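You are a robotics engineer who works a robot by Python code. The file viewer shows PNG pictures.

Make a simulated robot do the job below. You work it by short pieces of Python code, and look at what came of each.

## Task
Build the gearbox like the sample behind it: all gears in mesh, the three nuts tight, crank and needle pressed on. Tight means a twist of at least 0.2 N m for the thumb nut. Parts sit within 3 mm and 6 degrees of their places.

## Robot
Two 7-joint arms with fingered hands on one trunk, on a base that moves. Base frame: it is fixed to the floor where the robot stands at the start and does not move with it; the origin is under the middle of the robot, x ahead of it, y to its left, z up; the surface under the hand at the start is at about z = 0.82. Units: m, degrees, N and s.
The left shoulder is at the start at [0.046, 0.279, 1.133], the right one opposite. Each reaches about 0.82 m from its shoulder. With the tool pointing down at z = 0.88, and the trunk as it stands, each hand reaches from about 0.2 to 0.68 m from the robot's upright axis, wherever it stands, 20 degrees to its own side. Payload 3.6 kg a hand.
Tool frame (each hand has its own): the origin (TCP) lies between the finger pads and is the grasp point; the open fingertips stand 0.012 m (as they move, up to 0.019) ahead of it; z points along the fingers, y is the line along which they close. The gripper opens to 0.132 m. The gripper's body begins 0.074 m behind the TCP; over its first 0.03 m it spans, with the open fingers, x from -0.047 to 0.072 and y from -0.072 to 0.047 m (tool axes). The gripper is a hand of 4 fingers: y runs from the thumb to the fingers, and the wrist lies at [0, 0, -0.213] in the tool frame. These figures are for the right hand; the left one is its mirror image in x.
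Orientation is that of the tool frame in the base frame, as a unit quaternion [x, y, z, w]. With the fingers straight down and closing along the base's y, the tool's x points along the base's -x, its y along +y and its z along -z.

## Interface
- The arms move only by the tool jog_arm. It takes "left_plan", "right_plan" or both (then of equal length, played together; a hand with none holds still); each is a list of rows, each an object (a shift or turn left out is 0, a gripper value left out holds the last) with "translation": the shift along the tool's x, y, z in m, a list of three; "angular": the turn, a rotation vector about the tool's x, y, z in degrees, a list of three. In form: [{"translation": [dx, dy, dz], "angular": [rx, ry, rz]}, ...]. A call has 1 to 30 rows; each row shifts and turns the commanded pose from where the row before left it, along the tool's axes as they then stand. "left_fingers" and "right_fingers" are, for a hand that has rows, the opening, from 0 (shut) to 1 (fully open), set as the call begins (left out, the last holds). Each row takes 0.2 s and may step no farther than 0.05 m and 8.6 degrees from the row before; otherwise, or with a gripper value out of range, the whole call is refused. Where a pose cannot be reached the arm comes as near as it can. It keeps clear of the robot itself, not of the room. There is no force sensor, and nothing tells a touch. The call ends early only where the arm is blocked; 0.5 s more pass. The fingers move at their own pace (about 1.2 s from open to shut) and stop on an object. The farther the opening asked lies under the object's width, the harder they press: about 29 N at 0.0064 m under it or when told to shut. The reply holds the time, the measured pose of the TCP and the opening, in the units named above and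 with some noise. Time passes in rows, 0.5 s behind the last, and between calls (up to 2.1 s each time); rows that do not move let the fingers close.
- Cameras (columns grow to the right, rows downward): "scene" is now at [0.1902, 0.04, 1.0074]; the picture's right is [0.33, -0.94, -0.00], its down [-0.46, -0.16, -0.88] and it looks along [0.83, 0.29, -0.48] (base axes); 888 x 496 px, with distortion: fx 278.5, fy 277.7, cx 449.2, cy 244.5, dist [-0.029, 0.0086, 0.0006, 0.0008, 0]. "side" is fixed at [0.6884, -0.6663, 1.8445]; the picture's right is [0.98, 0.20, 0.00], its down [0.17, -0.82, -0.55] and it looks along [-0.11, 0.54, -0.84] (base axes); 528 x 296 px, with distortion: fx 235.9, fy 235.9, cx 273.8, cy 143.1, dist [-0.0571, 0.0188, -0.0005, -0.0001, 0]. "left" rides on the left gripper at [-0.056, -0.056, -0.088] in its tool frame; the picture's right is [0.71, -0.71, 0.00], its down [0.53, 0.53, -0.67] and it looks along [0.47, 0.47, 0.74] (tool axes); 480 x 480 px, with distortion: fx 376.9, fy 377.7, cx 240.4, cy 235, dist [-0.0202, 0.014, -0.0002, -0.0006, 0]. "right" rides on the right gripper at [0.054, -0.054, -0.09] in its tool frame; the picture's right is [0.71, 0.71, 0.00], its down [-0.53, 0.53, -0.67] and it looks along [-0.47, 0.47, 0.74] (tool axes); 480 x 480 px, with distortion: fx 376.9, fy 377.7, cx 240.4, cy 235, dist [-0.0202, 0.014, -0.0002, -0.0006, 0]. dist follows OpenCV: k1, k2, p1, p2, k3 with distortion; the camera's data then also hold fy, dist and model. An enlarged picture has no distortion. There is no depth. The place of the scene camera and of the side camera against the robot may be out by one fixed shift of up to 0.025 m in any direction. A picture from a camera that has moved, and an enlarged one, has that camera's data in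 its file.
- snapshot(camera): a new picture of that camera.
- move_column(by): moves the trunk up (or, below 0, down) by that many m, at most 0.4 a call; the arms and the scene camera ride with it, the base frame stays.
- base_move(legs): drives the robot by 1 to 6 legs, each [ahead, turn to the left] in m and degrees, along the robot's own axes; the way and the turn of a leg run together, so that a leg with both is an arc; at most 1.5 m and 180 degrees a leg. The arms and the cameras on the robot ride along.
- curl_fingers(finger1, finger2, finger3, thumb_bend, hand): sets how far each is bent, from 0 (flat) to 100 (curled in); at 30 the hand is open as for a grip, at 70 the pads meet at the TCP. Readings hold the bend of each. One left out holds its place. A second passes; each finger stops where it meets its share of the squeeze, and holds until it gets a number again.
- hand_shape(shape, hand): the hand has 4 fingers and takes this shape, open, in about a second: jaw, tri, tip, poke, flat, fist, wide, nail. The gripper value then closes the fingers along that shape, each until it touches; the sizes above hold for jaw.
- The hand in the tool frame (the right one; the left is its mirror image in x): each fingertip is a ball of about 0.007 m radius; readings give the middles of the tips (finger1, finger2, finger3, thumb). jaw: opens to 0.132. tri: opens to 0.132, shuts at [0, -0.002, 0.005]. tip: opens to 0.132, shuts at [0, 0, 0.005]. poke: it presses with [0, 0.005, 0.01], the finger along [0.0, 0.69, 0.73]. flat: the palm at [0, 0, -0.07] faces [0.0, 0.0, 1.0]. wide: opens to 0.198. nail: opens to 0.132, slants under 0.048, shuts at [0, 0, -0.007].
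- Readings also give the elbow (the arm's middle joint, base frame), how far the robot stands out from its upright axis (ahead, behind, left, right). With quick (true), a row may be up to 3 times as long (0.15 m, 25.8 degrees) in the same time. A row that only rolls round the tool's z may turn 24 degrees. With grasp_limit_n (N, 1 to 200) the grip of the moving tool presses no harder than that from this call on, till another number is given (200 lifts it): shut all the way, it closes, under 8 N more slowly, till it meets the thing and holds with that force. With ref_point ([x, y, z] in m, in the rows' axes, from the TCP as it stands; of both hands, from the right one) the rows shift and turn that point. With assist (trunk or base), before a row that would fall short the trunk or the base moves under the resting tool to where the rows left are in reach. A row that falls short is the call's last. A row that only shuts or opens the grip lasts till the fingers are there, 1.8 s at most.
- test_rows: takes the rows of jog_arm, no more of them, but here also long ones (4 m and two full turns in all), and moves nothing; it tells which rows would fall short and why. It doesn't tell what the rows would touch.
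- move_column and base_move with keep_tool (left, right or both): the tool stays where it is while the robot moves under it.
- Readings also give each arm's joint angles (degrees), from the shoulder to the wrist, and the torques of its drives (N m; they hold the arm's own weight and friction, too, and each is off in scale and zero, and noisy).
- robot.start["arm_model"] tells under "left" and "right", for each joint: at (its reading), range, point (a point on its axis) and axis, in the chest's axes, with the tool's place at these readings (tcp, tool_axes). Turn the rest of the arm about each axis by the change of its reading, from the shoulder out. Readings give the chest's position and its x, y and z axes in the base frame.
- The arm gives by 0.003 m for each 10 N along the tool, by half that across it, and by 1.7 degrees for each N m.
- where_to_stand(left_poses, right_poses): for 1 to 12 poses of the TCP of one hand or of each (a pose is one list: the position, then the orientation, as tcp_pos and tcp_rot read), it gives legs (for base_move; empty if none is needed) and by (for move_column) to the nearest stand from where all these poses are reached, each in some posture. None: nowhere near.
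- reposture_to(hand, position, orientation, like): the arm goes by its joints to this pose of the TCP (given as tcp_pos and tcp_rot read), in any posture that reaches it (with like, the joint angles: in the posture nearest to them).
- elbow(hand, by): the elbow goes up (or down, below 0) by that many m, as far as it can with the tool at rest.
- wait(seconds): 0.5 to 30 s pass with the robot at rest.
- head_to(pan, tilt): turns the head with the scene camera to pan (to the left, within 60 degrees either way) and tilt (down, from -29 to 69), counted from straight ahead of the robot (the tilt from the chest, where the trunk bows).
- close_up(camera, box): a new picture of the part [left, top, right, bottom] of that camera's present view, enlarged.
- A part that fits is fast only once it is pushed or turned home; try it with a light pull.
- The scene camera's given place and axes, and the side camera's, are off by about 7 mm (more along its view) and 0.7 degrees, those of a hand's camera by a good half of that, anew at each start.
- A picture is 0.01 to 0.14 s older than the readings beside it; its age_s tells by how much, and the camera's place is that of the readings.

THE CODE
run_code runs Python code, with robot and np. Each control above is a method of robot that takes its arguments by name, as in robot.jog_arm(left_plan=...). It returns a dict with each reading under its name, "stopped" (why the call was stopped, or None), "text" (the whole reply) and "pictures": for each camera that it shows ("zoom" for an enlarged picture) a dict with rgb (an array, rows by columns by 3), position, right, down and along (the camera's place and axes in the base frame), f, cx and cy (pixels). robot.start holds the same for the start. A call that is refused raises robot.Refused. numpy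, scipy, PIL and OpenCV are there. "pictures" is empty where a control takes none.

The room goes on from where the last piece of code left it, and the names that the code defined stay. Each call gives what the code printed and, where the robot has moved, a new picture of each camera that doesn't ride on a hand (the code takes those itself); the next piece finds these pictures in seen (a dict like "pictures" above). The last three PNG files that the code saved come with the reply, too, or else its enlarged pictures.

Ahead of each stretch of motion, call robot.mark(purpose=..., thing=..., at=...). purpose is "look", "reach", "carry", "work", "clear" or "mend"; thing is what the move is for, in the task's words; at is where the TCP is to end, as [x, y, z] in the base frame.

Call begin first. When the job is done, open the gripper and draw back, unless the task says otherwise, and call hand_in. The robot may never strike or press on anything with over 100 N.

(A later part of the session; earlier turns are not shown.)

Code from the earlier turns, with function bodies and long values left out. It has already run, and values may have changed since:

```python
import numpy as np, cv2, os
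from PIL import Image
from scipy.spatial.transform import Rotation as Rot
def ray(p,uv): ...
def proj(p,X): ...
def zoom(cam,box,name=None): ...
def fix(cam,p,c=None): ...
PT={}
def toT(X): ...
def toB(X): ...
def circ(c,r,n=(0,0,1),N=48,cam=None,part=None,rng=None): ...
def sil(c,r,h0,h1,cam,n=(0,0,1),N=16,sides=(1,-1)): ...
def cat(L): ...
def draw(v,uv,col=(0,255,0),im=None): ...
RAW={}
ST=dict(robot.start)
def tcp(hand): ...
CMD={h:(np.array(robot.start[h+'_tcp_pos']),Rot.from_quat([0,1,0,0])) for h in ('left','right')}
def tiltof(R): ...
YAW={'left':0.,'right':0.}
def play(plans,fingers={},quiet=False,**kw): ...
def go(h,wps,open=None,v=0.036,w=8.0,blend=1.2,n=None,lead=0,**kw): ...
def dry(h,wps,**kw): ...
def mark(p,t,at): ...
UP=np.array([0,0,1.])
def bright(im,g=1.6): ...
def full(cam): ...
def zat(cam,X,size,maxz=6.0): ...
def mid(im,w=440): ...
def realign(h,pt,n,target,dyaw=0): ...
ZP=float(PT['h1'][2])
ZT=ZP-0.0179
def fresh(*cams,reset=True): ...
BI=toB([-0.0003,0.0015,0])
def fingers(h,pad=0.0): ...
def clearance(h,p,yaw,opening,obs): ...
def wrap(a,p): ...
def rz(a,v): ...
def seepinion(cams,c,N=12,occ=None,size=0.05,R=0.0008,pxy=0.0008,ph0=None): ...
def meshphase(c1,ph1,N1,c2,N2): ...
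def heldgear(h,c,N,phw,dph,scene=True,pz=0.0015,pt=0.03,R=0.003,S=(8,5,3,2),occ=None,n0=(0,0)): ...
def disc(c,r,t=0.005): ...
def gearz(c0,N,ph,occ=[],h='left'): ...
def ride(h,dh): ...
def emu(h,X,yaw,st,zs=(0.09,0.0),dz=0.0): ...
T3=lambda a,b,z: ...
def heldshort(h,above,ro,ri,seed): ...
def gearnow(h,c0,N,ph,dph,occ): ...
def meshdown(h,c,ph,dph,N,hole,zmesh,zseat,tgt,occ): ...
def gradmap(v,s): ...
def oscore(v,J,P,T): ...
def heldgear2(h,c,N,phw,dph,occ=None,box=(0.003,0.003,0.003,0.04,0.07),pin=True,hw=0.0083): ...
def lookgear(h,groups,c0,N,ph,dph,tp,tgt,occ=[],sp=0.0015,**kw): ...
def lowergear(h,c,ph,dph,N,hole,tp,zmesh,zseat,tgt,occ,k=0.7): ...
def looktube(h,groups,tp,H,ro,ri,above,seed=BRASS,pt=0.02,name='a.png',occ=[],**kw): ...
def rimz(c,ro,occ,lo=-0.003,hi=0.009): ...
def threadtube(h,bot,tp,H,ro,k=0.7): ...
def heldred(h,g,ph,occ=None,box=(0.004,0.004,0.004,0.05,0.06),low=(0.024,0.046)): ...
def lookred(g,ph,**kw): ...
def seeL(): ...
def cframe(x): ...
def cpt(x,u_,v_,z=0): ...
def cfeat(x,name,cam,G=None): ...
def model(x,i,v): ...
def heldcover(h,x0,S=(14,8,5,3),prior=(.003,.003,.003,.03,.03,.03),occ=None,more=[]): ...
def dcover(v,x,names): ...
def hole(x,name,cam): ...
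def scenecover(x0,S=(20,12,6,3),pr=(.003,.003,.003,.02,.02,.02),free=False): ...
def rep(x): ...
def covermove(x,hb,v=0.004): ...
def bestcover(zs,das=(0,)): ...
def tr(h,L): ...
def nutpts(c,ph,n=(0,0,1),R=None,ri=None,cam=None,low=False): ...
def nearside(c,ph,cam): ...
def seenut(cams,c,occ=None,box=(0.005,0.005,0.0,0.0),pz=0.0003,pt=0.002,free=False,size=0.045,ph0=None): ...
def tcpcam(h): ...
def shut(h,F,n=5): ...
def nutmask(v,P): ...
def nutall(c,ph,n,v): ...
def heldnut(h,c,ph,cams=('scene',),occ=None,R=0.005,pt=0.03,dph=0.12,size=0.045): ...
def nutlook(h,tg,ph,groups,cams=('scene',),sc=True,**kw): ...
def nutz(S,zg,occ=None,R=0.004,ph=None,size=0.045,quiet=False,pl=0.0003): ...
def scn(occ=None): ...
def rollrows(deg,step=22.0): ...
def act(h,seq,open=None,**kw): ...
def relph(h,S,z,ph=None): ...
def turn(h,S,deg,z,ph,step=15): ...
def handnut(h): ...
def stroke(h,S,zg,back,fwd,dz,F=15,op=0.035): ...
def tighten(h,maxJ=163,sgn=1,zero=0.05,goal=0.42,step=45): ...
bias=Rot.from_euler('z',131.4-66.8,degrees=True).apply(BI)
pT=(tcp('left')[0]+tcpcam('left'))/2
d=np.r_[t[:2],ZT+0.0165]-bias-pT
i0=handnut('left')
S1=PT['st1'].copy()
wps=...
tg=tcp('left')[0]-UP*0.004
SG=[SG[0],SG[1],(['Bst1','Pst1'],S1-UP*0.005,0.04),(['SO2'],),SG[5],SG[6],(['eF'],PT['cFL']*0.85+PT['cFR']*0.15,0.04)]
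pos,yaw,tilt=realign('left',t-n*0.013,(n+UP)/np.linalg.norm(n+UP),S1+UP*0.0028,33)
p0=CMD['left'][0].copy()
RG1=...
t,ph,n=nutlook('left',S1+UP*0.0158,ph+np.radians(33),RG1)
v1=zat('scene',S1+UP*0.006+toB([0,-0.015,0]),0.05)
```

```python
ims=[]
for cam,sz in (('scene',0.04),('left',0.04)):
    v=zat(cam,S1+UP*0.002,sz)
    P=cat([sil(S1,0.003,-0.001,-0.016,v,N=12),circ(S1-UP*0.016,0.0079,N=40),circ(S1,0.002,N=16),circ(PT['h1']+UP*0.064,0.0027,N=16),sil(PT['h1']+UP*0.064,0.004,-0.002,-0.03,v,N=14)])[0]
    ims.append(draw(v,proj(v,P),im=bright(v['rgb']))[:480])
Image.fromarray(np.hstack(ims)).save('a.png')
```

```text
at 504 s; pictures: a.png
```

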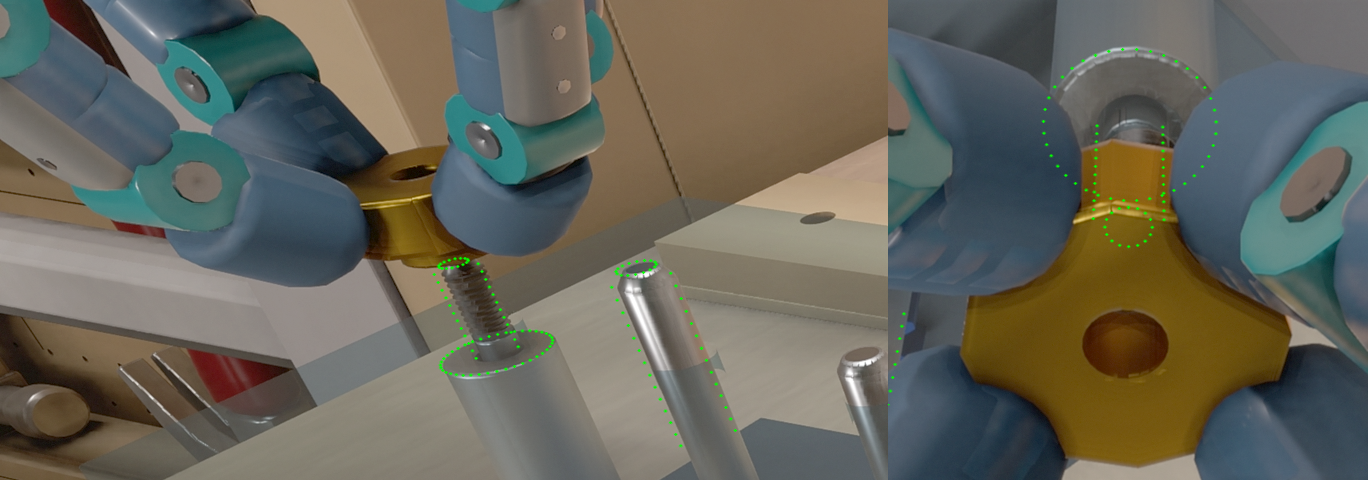

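```python
p0=CMD['left'][0].copy(); d=toB([0.0003,0.001,0])
go('left',[(p0+d-UP*0.0005,None,None,0.001),(p0+d-UP*0.0056,None,None,0.0018)],blend=0.6)
print(ST['left_joint torques'])
SG[2]=(['SO1'],)
scn(fingers('left')); z,ph,im=nutz(S1,0.070,fingers('left',-0.001),R=0.004,pl=0.001)
v1=zat('scene',S1+UP*0.004+toB([0,-0.02,0]),0.04); Image.fromarray(bright(v1['rgb'])).save('b.png')
Image.fromarray(np.hstack([im,handnut('left')])).save('a.png')
```

```text
left t 505.9 T [0.4245 0.3136 0.9123] yaw 203.0 err mm [1.9 0.1 0.1] deg [-0.   0.3 -0.4] w 0.017 q [60.7, 95.9, -62.4, 140.5, -88.2, 76.8, 159.3]
[6.59, 7.32, 3.63, -0.21, -0.1, 0.37, 0.02]
locate scene [ 6.27 -0.41 -0.48] [0.185 0.373 0.172] 
nut top 70.57 side 0.00 flat 25.3 lean [-0.6  0.1] [(39, 109, 0.35)]
at 506 s; pictures: scene, side, b.png, a.png
```

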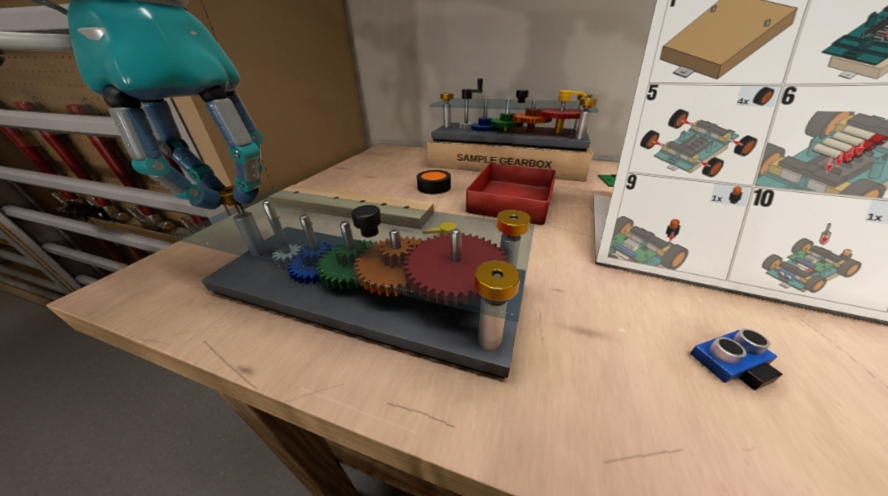

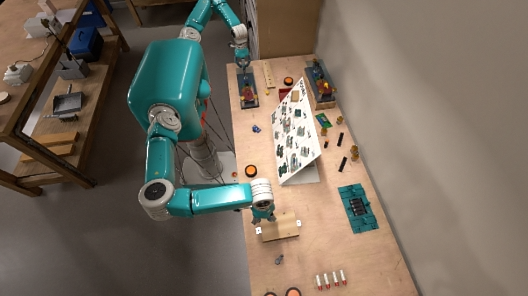

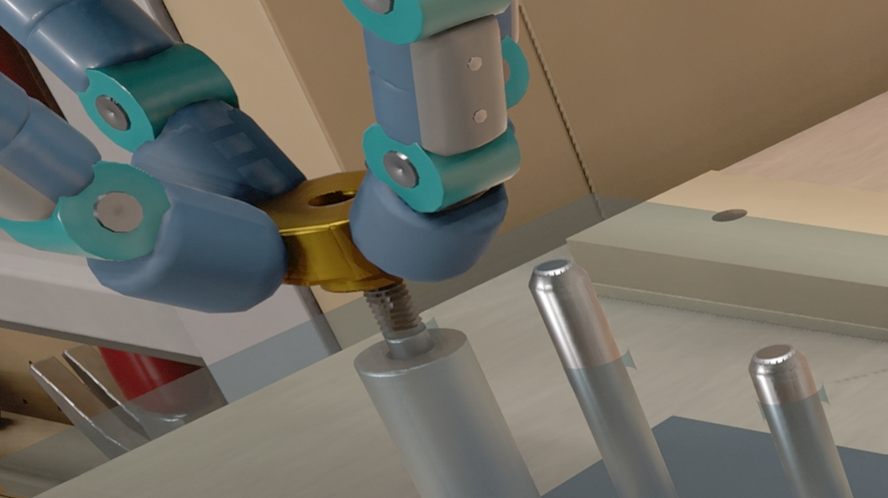

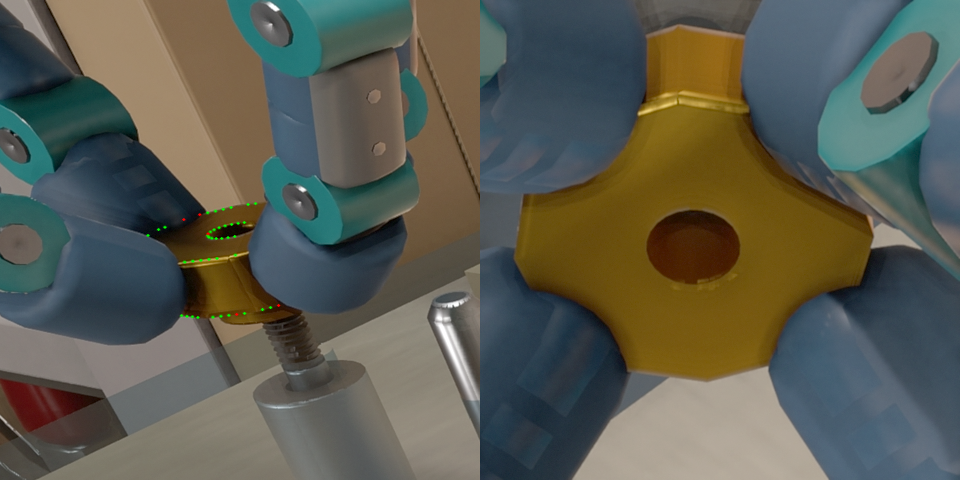

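```python
az=np.radians(YAW['left']); e=np.array([np.cos(az),np.sin(az),0]); nn=np.cross(UP,e)
for uv in [(283,270),(272,297),(255,311),(235,313),(190,304),(150,297),(110,285),(92,268),(120,258),(60,252),(30,243)]:
    d=ray(v1,uv)[0]; o=v1['position']; X=o+d*((S1-o)@nn)/(d@nn); print(uv,'r %.1f z %.1f'%((X-S1)@e*1000,(X[2]-ZP)*1000))
L=fingers('left'); im=bright(v1['rgb'])
for a,b,rr in L[:-1]:
    for c in (a,b): im=draw(v1,proj(v1,circ(c,rr,c-v1['position'])[0]),(255,255,0),im=im)
Image.fromarray(im).save('a.png')
print((tcp('left')[0][2]-ZP)*1000,toT(tcp('left')[0]-S1)*1000)
ob={'h1':(PT['h1'],0.0038,ZP+0.0635)}
for op in (0.0195,0.030,0.034):
    print(op,[(z,clearance('left',np.r_[S1[:2],ZP+z*1e-3],21.8,op,ob)['h1']) for z in (66,68,70,72,74,76)])
```

```text
(283, 270) r 11.8 z 63.5
(272, 297) r 15.1 z 60.5
(255, 311) r 18.2 z 59.6
(235, 313) r 20.8 z 60.6
(190, 304) r 25.6 z 64.3
(150, 297) r 29.8 z 67.4
(110, 285) r 33.4 z 70.9
(92, 268) r 34.3 z 73.9
(120, 258) r 30.6 z 73.7
(60, 252) r 36.6 z 77.3
(30, 243) r 39.1 z 79.7
74.67409301744144 [-1.6877  3.302  14.7734]
0.0195 [(66, np.float64(0.5)), (68, np.float64(1.8)), (70, np.float64(3.2)), (72, np.float64(4.8)), (74, np.float64(6.4)), (76, np.float64(8.0))]
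0.03 [(66, np.float64(-2.8)), (68, np.float64(-1.2)), (70, np.float64(0.3)), (72, np.float64(1.9)), (74, np.float64(3.4)), (76, np.float64(5.0))]
0.034 [(66, np.float64(-3.9)), (68, np.float64(-2.4)), (70, np.float64(-0.8)), (72, np.float64(0.7)), (74, np.float64(2.2)), (76, np.float64(3.8))]
at 506 s; pictures: a.png
```

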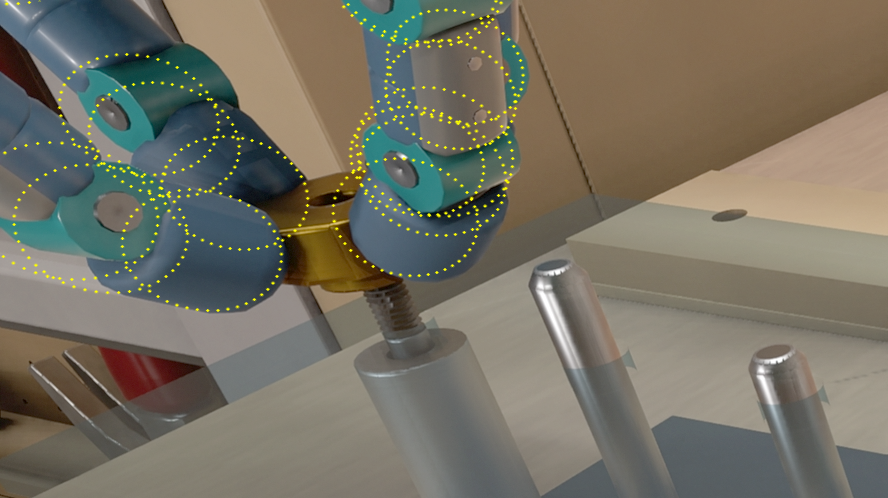

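```python
ecc=toB([0.0007,-0.002,0]); p0=CMD['left'][0].copy(); y0=YAW['left']; AX1=p0+ecc
mark('work','thumb nut',AX1-UP*0.005)
tl=tiltof(CMD['left'][1]); P=[]
for k in (1,2,3): P.append(np.r_[p0-UP*0.0016*k,y0,tl])
N=27; tot=232
for k in range(1,N+1):
    a=-tot*k/N; P.append(np.r_[AX1-Rot.from_euler('z',a,degrees=True).apply(ecc)-UP*(0.0048+0.0004*k/N),y0+a,tl])
P2=[]
for k in range(1,12):
    a=-tot-90*k/11; P2.append(np.r_[AX1-Rot.from_euler('z',a,degrees=True).apply(ecc)-UP*0.0052,y0+a,tl])
play({'left':P+P2}); print(ST['left_joint torques'],ST['left_fingertips'])
scn(fingers('left')); z,ph,im=nutz(S1,0.0655,fingers('left',-0.001),R=0.003,pl=0.001)
Image.fromarray(np.hstack([im,handnut('left')])).save('a.png')
print([(y,clearance('left',np.r_[S1[:2],ZP+0.067],y,0.033,ob)['h1']) for y in (170,174,177,180,185,190)])
```

```text
left t 515.1 T [0.4234 0.3128 0.9071] yaw -119.0 err mm [ 2.7 -1.  -0.3] deg [-0.19  0.21 -0.59] w 0.0163 q [61.4, 95.4, -64.5, 140.6, -89.3, 76.1, -162.4]
[5.86, 6.92, 3.45, 0.9, 0.38, 0.55, 0.01] [[-0.0151, 0.0005, 0.0048], [0.0003, 0.0187, 0.0046], [0.0165, 0.0001, 0.0046], [-0.0003, -0.0134, 0.0053]]
locate scene [ 6.36 -0.44 -0.48] [0.194 0.387 0.152] 
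nut top 64.74 side -0.33 flat 21.8 lean [ 0.1 -0.1] [(38, 114, 0.64)]
[(170, np.float64(9.1)), (174, np.float64(7.0)), (177, np.float64(5.5)), (180, np.float64(4.0)), (185, np.float64(1.6)), (190, np.float64(-0.5))]
at 515 s; pictures: scene, side, a.png
```

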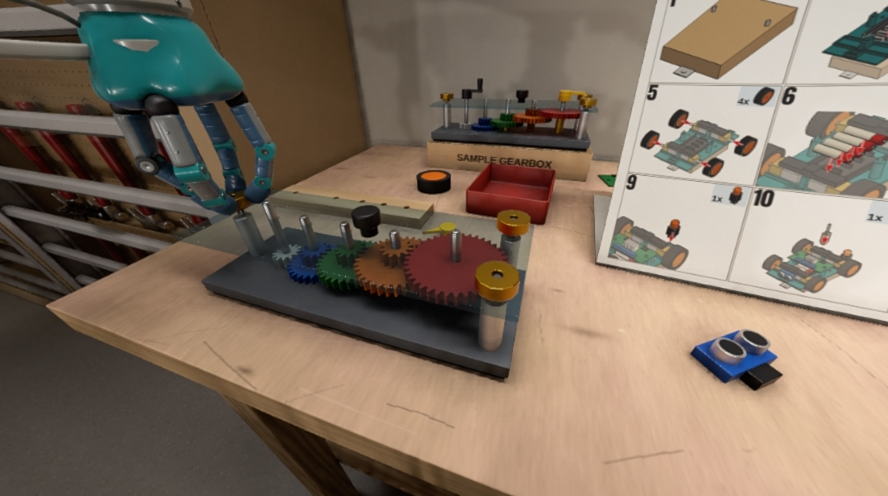

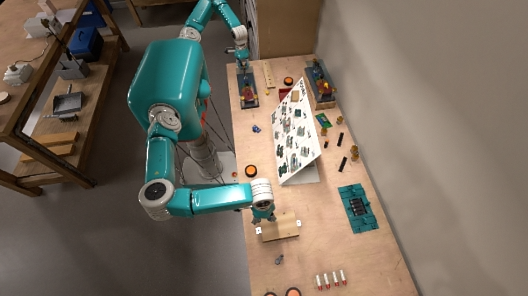

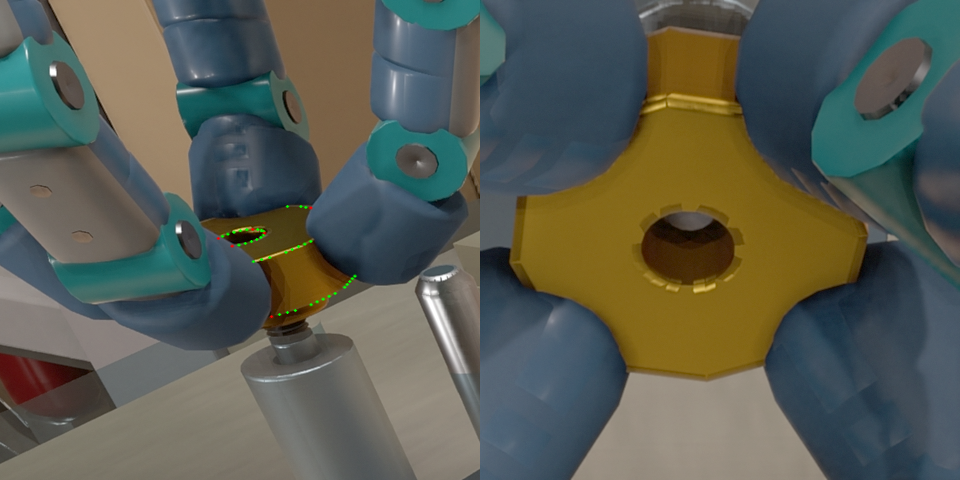

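```python
def back1(zt,to=180,op=0.033,ax=None):
    p=CMD['left'][0]; ax=AX1 if ax is None else ax; up=np.r_[ax[:2],ZP+0.0765]
    act('left',[('hold',2),('d',up-p,2),('roll',to-YAW['left'],23.5),('hold',1),('z',ZP+zt-up[2],2)],open=op)
back1(0.0688)
scn(fingers('left')); z,ph,im=nutz(S1,0.0648,fingers('left',-0.001),R=0.002,pl=0.001)
fresh('left'); t,p_,n,ims=seenut(['left'],np.r_[S1[:2],ZP+z],occ=fingers('left',0.001))
print(toT(t-tcpcam('left'))*1000,ST['left_fingertips'])
Image.fromarray(np.hstack([im,bright(zoom('left',[150,110,330,290])['rgb'])]+ims)).save('a.png')
```

```text
t 520.7 yaw 180 J7 137.6 tq [6.48, 6.49, 3.84, 0.31, -0.1, -0.02, -0.03] w 0.0317 err [ 1.2 -2.2 -0.3] [ 0.4 -0.  -0.5]
locate scene [ 6.31 -0.47 -0.45] [0.18  0.385 0.158] 
nut top 64.97 side -0.37 flat 20.4 lean [-0.1 -0.4] [(26, 109, 0.64)]
nut [(64, 84, 0.39)] T [0.4283 0.3112 0.9023] over plate 64.60 flat az 6.2 lean [ 0.01 -0.01] 
[ 0.572   1.5828 -4.2435] [[-0.0234, 0.0003, 0.0049], [-0.0001, 0.0242, 0.0053], [0.0234, 0.0006, 0.0059], [0.0002, -0.0226, 0.0058]]
at 521 s; pictures: scene, side, a.png
```

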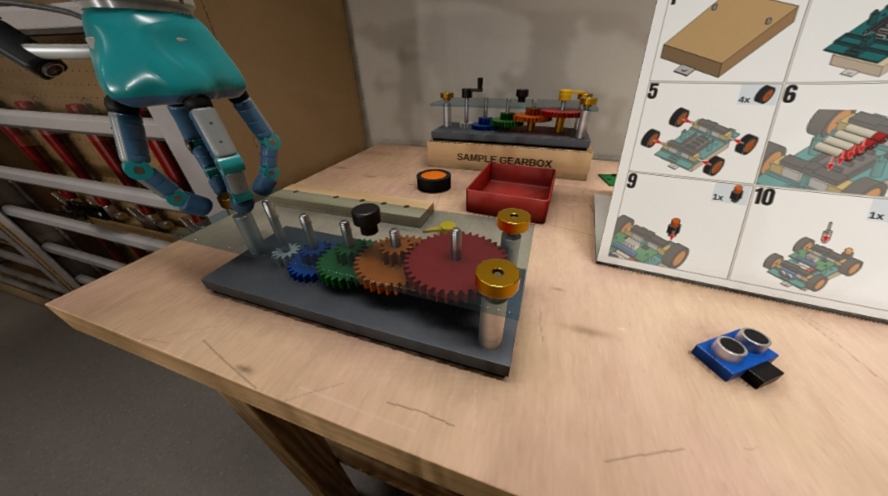

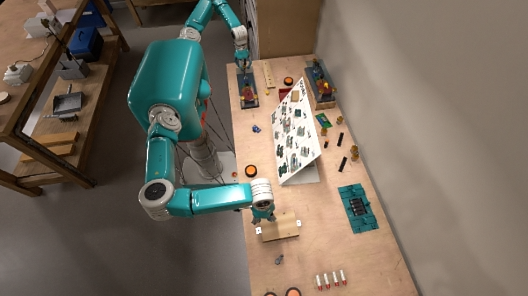

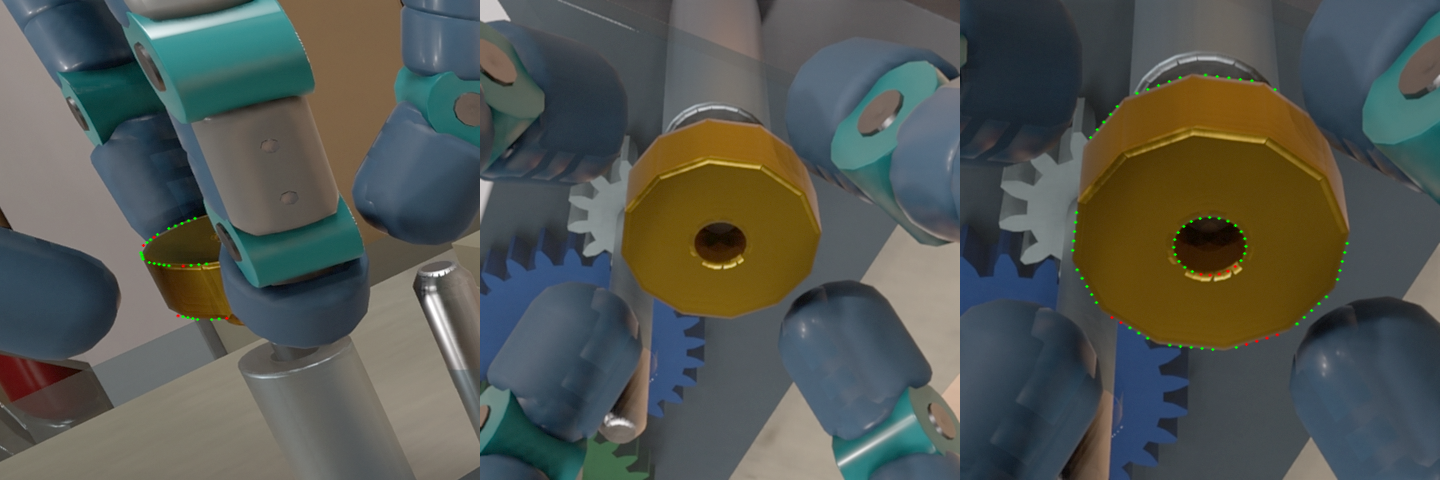

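```python
AX1=AX1+toB([0.0007,0.0011,0])
act('left',[('d',toB([0.0007,0.0011,0]),1),('hold',4),('roll',-299,21)],open=0,grasp_limit_n=12)
print(ST['left_fingertips'])
scn(fingers('left')); z,ph,im=nutz(S1,0.0641,fingers('left',-0.001),R=0.002,pl=0.001)
Image.fromarray(np.hstack([im,handnut('left')])).save('a.png')
```

```text
t 525.3 yaw -119 J7 -162.7 tq [7.49, 6.97, 4.76, -0.65, -0.72, 0.51, -0.01] w 0.0179 err [ 2.  -2.9 -1.1] [-0.3  0.4 -0.7]
[[-0.0157, -0.0004, 0.005], [0.0005, 0.0167, 0.0049], [0.0156, -0.0001, 0.0046], [0.0006, -0.015, 0.0045]]
locate scene [ 6.19 -0.43 -0.4 ] [0.166 0.37  0.154] 
nut top 63.91 side -0.35 flat 4.3 lean [0.2 0.2] [(45, 114, 0.54)]
at 525 s; pictures: scene, side, a.png
```

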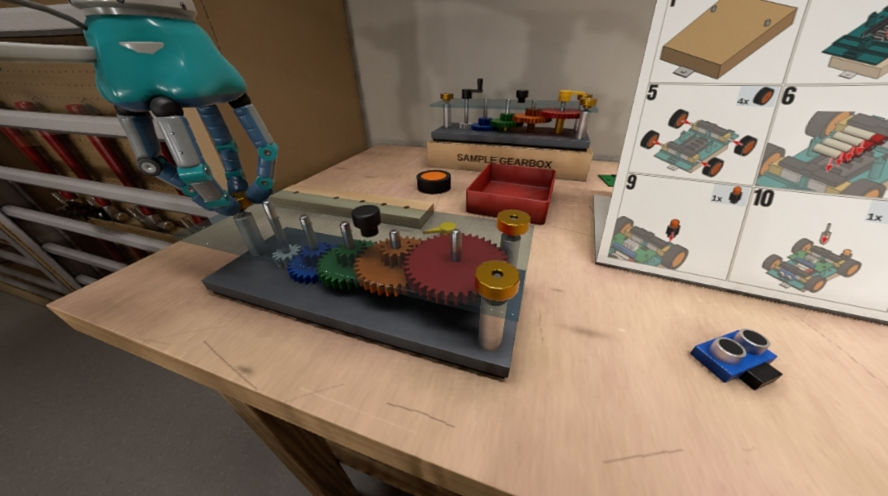

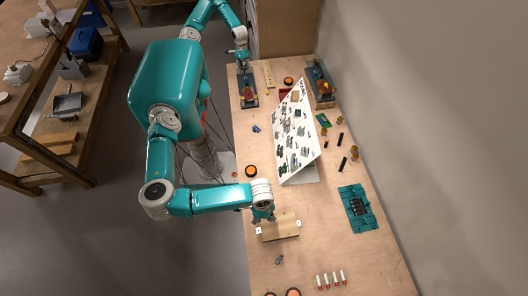

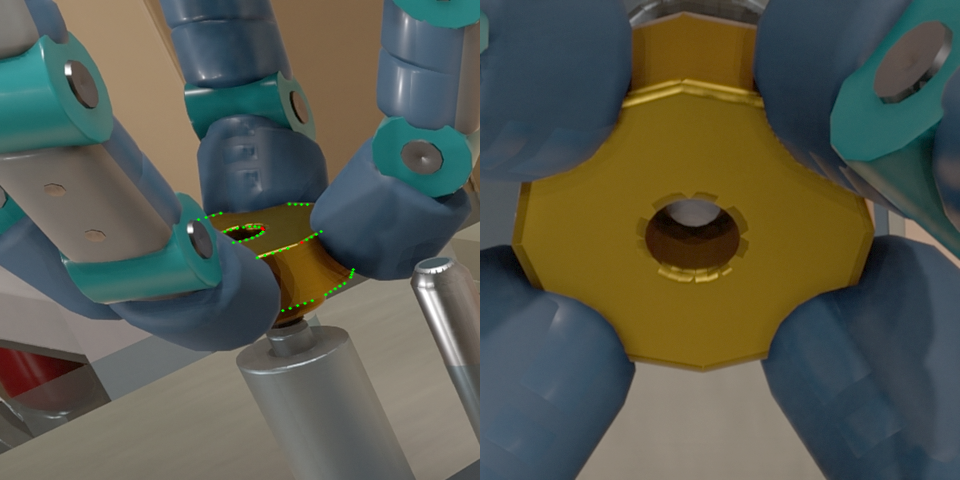

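```python
I=[]
for zt in (0.0683,0.0679):
    back1(zt)
    act('left',[('hold',5),('roll',-299,21)],open=0,grasp_limit_n=12)
    print(ST['left_fingertips'])
    scn(fingers('left')); z,ph,im=nutz(S1,z-0.00083,fingers('left',-0.001),R=0.0015,pl=0.001)
    I+=[im,handnut('left')]
Image.fromarray(np.hstack([cv2.resize(i,(400,400)) for i in I])).save('a.png')
```

```text
t 530.5 yaw 180 J7 136.4 tq [6.79, 5.64, 3.8, -0.13, -0.12, 0.04, 0.01] w 0.0343 err [ 3.2 -0.8 -0.3] [-0.1 -0.  -0.3]
t 535.7 yaw -119 J7 -162.4 tq [8.45, 6.48, 5.3, -0.76, -0.76, 0.1, -0.01] w 0.0204 err [ 1.1 -2.1 -1.6] [-0.   0.4 -0.6]
[[-0.016, -0.0001, 0.0042], [-0.0003, 0.0172, 0.0059], [0.0176, 0.0006, 0.0052], [-0.0002, -0.0149, 0.0054]]
locate scene [ 6.48 -0.42 -0.35] [0.169 0.405 0.16 ] 
nut top 63.13 side -0.45 flat 26.6 lean [ 0.4 -0. ] [(51, 114, 0.78)]
t 540.9 yaw 180 J7 136.6 tq [6.55, 5.57, 3.78, 0.07, -0.16, -0.02, 0.03] w 0.0336 err [ 0.1  0.7 -0.7] [ 0.1 -0.  -0.6]
t 546.4 yaw -119 J7 -162.1 tq [9.3, 6.48, 5.4, -1.62, -0.92, -0.12, -0.02] w 0.0203 err [ 0.  -3.2 -2.9] [-0.2  0.7 -0.6]
[[-0.014, 0.0003, 0.0051], [0.0002, 0.0177, 0.0048], [0.0177, 0.0002, 0.0047], [0.0001, -0.0136, 0.0052]]
locate scene [ 6.43 -0.57 -0.48] [0.208 0.396 0.15 ] 
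nut top 62.30 side -0.52 flat 29.5 lean [0.7 0. ] [(44, 114, 0.7)]
at 546 s; pictures: scene, side, a.png
```

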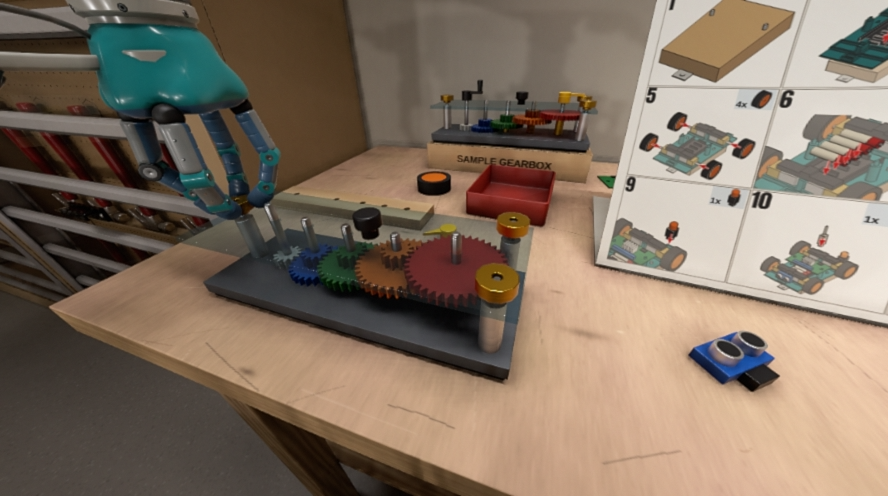

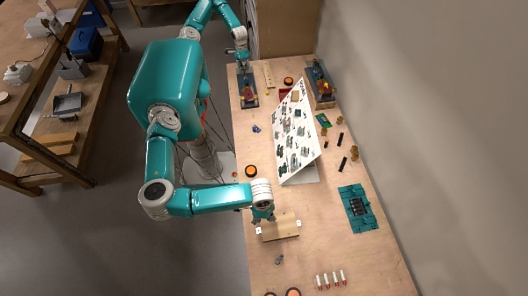

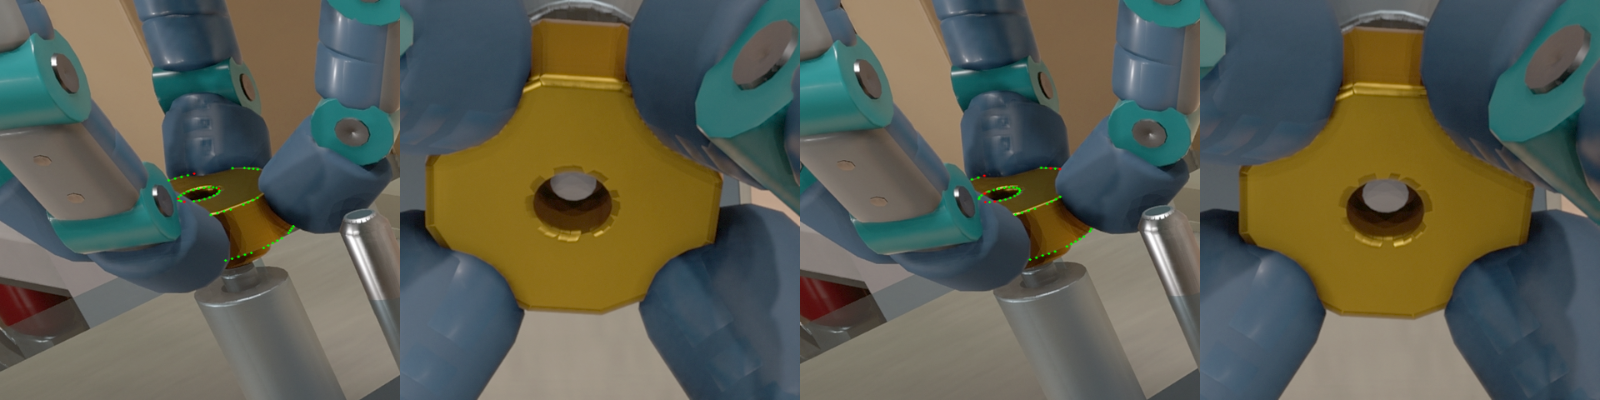

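```python
def centre1(z):
    """offset of the nut from the fingers' middle, from the hand camera"""
    fresh('left'); t,p_,n,ims=seenut(['left'],np.r_[S1[:2],ZP+z],occ=fingers('left',0.001))
    b=Rot.from_euler('z',YAW['left']-66.8,degrees=True).apply(BI)
    d=t-tcpcam('left')-b*0.6; print('offset',toT(d)*1000,'px',proj(full('left'),t)); return d,p_,ims[0]
AX1=AX1+toB([0.0003,-0.0008,0])
back1(0.0682)
d,p_,im0=centre1(z); d[2]=0; d*=0.7
act('left',[('d',d,1),('hold',4),('roll',-299,19)],open=0,grasp_limit_n=15)
print(ST['left_fingertips'])
scn(fingers('left')); z,ph,im=nutz(S1,z-0.00083,fingers('left',-0.001),R=0.0015,pl=0.001)
Image.fromarray(np.hstack([im0,im,handnut('left')])).save('a.png')
```

```text
t 551.8 yaw 180 J7 136.9 tq [6.67, 5.9, 3.86, 0.46, -0.11, 0.03, 0.06] w 0.0329 err [ 1.9 -1.5  0.1] [-0.1  0.3 -0.6]
nut [(57, 84, 0.65)] T [0.4263 0.3104 0.8998] over plate 62.02 flat az 10.8 lean [ 0.01 -0.  ] 
offset [ 0.048   1.427  -5.5238] px [235.8765 198.4599]
t 557.3 yaw -119 J7 -162.1 tq [5.32, 6.64, 2.44, 0.01, -0.41, 0.69, -0.2] w 0.0209 err [ 1.2 -4.   3.4] [-0.2  0.1 -0.2]
[[-0.0135, 0.0001, 0.0039], [-0.0005, 0.0139, 0.0036], [0.0153, 0.0003, 0.0034], [-0.0003, -0.0122, 0.0027]]
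locate scene [ 6.04 -0.22 -0.26] [0.176 0.359 0.169] 
nut top 61.54 side -0.42 flat 21.1 lean [0.1 0.2] [(32, 109, 0.56)]
at 557 s; pictures: scene, side, a.png
```

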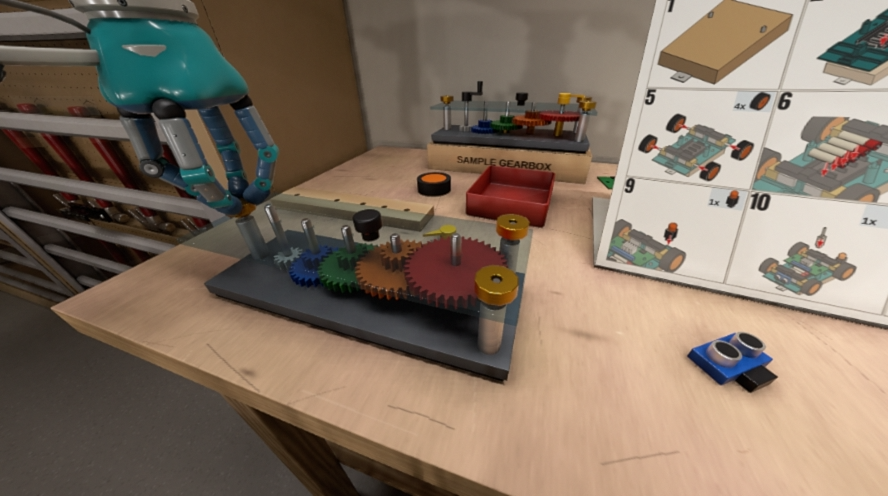

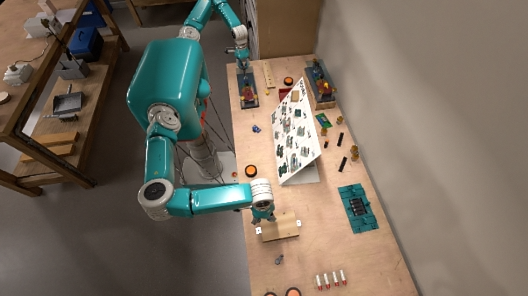

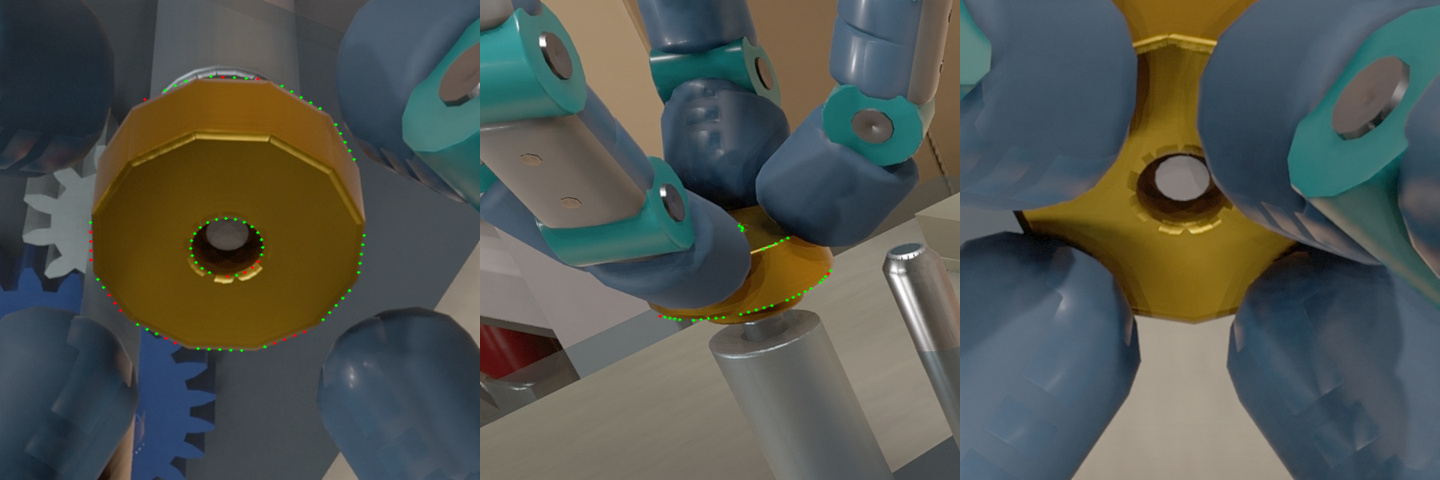

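```python
print([(y,clearance('left',np.r_[S1[:2],ZP+0.0645],y,0.033,ob)['h1'],clearance('left',np.r_[S1[:2],ZP+0.0645],y,0.021,ob)['h1']) for y in (5,1,-3,-45,-50,-55)])
back1(0.0652,to=-1)
d,p_,im0=centre1(0.0615); print('fingers off the flats by',(YAW['left']-np.degrees(p_)+15)%30-15)
scn(fingers('left')); z,ph,im=nutz(S1,0.0615,fingers('left',-0.001),R=0.0015,pl=0.001)
Image.fromarray(np.hstack([im0,im,bright(zoom('left',[150,110,330,290])['rgb'])])).save('a.png')
```

```text
[(5, np.float64(0.5), np.float64(2.9)), (1, np.float64(2.7), np.float64(4.5)), (-3, np.float64(4.9), np.float64(6.2)), (-45, np.float64(3.6), np.float64(5.2)), (-50, np.float64(0.9), np.float64(3.1)), (-55, np.float64(-1.6), np.float64(1.3))]
t 560.9 yaw -1 J7 -43.9 tq [6.86, 6.25, 3.95, 0.29, -0.1, -0.08, 0.0] w 0.0325 err [ 1.7 -2.2 -1.2] [ 0.2  0.3 -0.5]
nut [(57, 84, 0.42)] T [0.4274 0.3106 0.8989] over plate 61.20 flat az 5.7 lean [-0.01  0.02] 
offset [-0.2457 -0.9915 -3.7468] px [235.3958 202.8136]
fingers off the flats by -6.675276922840972
locate scene [ 6.33 -0.48 -0.56] [0.202 0.378 0.155] 
nut top 61.82 side -0.57 flat 15.8 lean [-0.  -0.3] [(26, 109, 0.68)]
at 561 s; pictures: scene, side, a.png
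```

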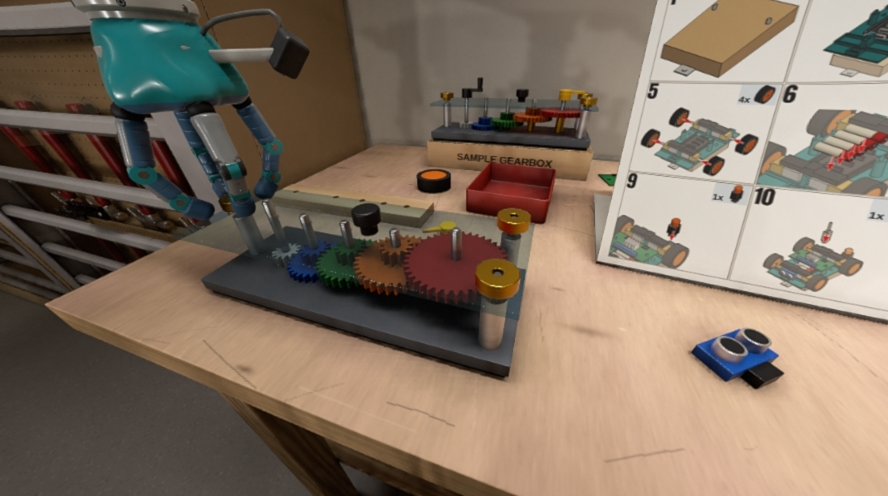

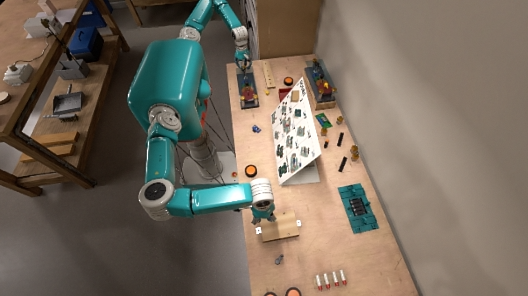

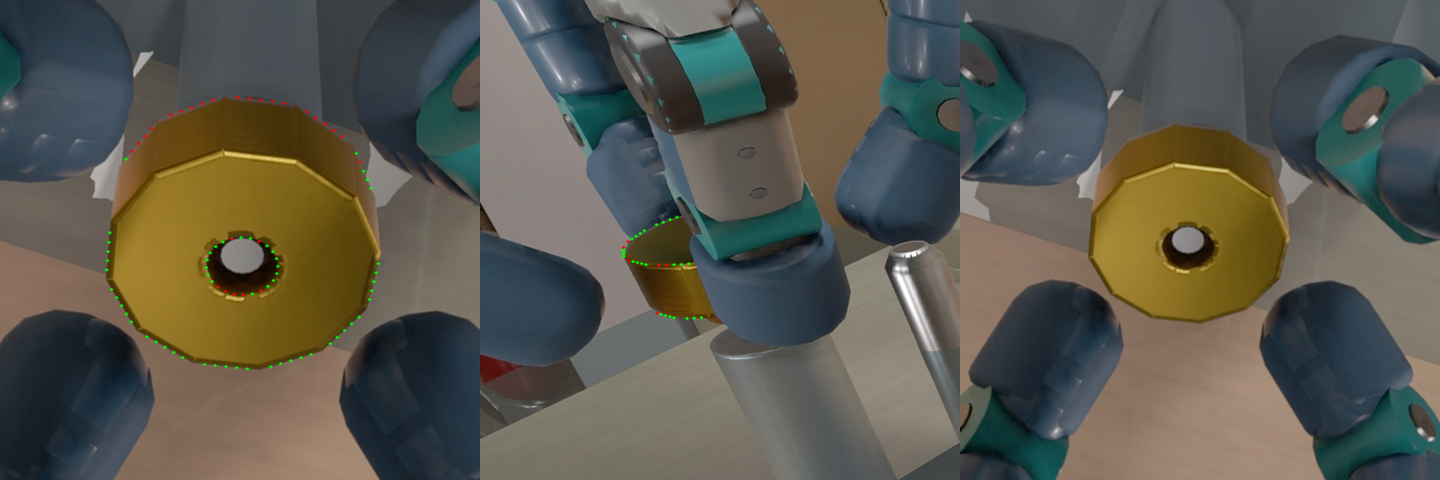

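```python
act('left',[('d',toB([0,-0.0004,-0.0011]),1),('hold',5)],open=0,grasp_limit_n=25)
print(ST['left_fingertips']); i0=handnut('left')
act('left',[('roll',-26,7)]); i1=handnut('left')
Image.fromarray(np.hstack([i0,i1])).save('a.png')
```

```text
t 562.3 yaw -1 J7 -43.9 tq [7.9, 5.38, 4.6, 0.25, 0.15, -0.19, 0.17] w 0.0202 err [ 1.9 -3.5 -1.8] [ 0.1  0.3 -0.7]
[[-0.015, -0.0001, 0.0037], [0.0001, 0.0156, 0.0047], [0.0161, 0.0002, 0.0052], [0.0004, -0.0153, 0.0049]]
t 564.1 yaw -27 J7 -68.7 tq [9.4, 5.17, 5.65, -0.25, -0.36, -0.54, -0.23] w 0.0202 err [ 1.8 -3.3 -1.8] [0.4 0.3 0.3]
at 564 s; pictures: scene, side, a.png
```

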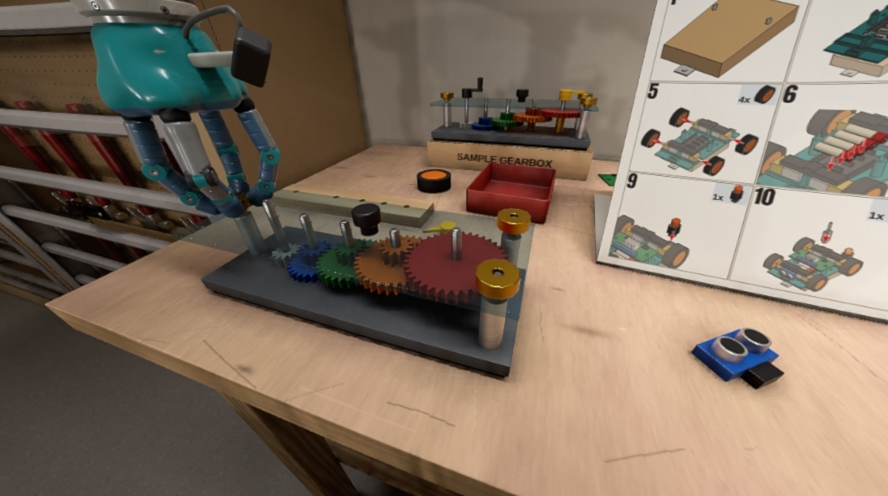

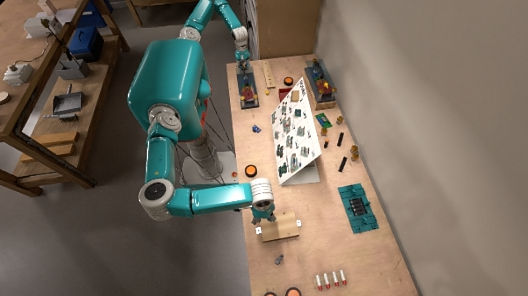

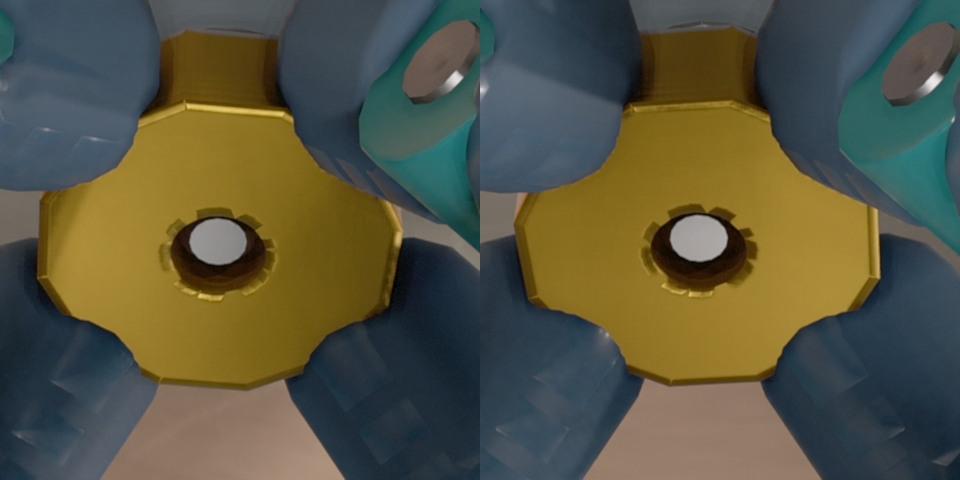

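```python
i0=i1
act('left',[('roll',-21,7)]); i1=handnut('left'); print(ST['left_fingertips'])
Image.fromarray(np.hstack([i0,i1])).save('a.png')
```

```text
t 565.3 yaw -48 J7 -90.3 tq [8.39, 6.5, 5.57, 0.05, -0.75, -0.12, -0.44] w 0.0202 err [ 1.9 -3.1 -1.7] [-0.   0.1  0.1]
[[-0.015, -0.0001, 0.0037], [0.0, 0.0156, 0.005], [0.0161, 0.0002, 0.0052], [0.0005, -0.0152, 0.0037]]
at 565 s; pictures: scene, side, a.png
```

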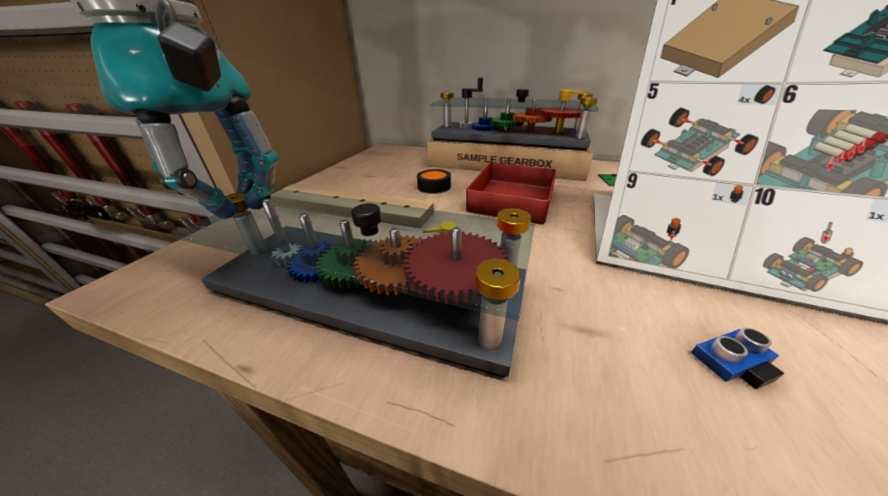

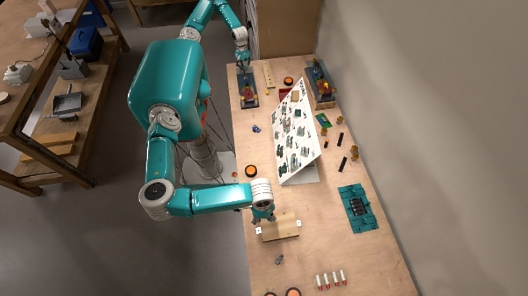

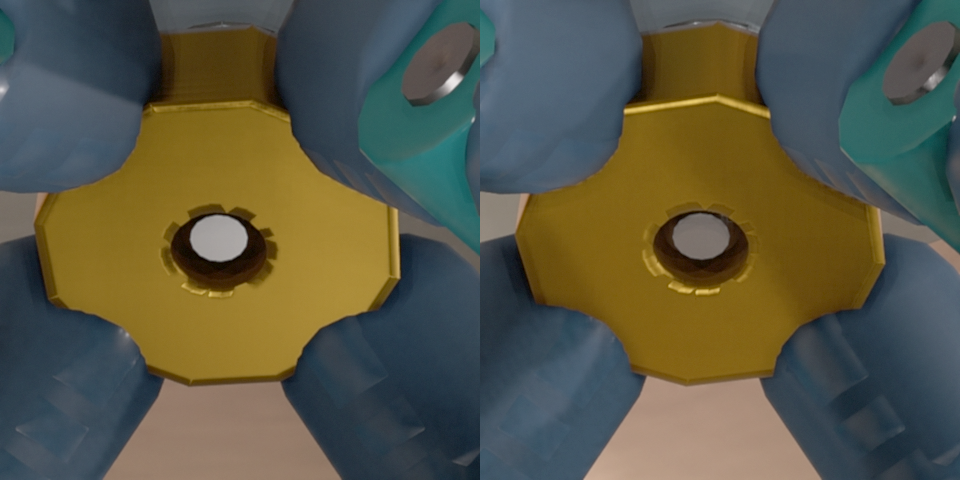

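```python
scn(fingers('left')); fresh('side')
v=zat('scene',PT['needle']-UP*0.006,0.05); vN=v
f=full('scene'); z1=zoom('scene',[432,62,600,156]); vS=fix('scene',z1)
z2=zoom('scene',[500,75,600,131]); z3=zoom('side',[300,55,350,105])
Image.fromarray(np.vstack([bright(v['rgb']),bright(z1['rgb'],1.8)])).save('a.png')
Image.fromarray(np.hstack([bright(z2['rgb'],1.8)[:,:],cv2.resize(bright(z3['rgb']),(886,496),interpolation=cv2.INTER_CUBIC)])).save('b.png')
```

```text
locate scene [ 6.31 -0.47 -0.43] [0.179 0.364 0.172] 
Traceback (most recent call last):
  File "code192", line 6, in <module>
    Image.fromarray(np.hstack([bright(z2['rgb'],1.8)[:,:],cv2.resize(bright(z3['rgb']),(886,496),interpolation=cv2.INTER_CUBIC)])).save('b.png')
                    ~~~~~~~~~^^^^^^^^^^^^^^^^^^^^^^^^^^^^^^^^^^^^^^^^^^^^^^^^^^^^^^^^^^^^^^^^^^^^^^^^^^^^^^^^^^^^^^^^^^^^^^^^^^^^
ValueError: all the input array dimensions except for the concatenation axis must match exactly, but along dimension 0, the array at index 0 has size 498 and the array at index 1 has size 496
at 565 s; pictures: a.png
```

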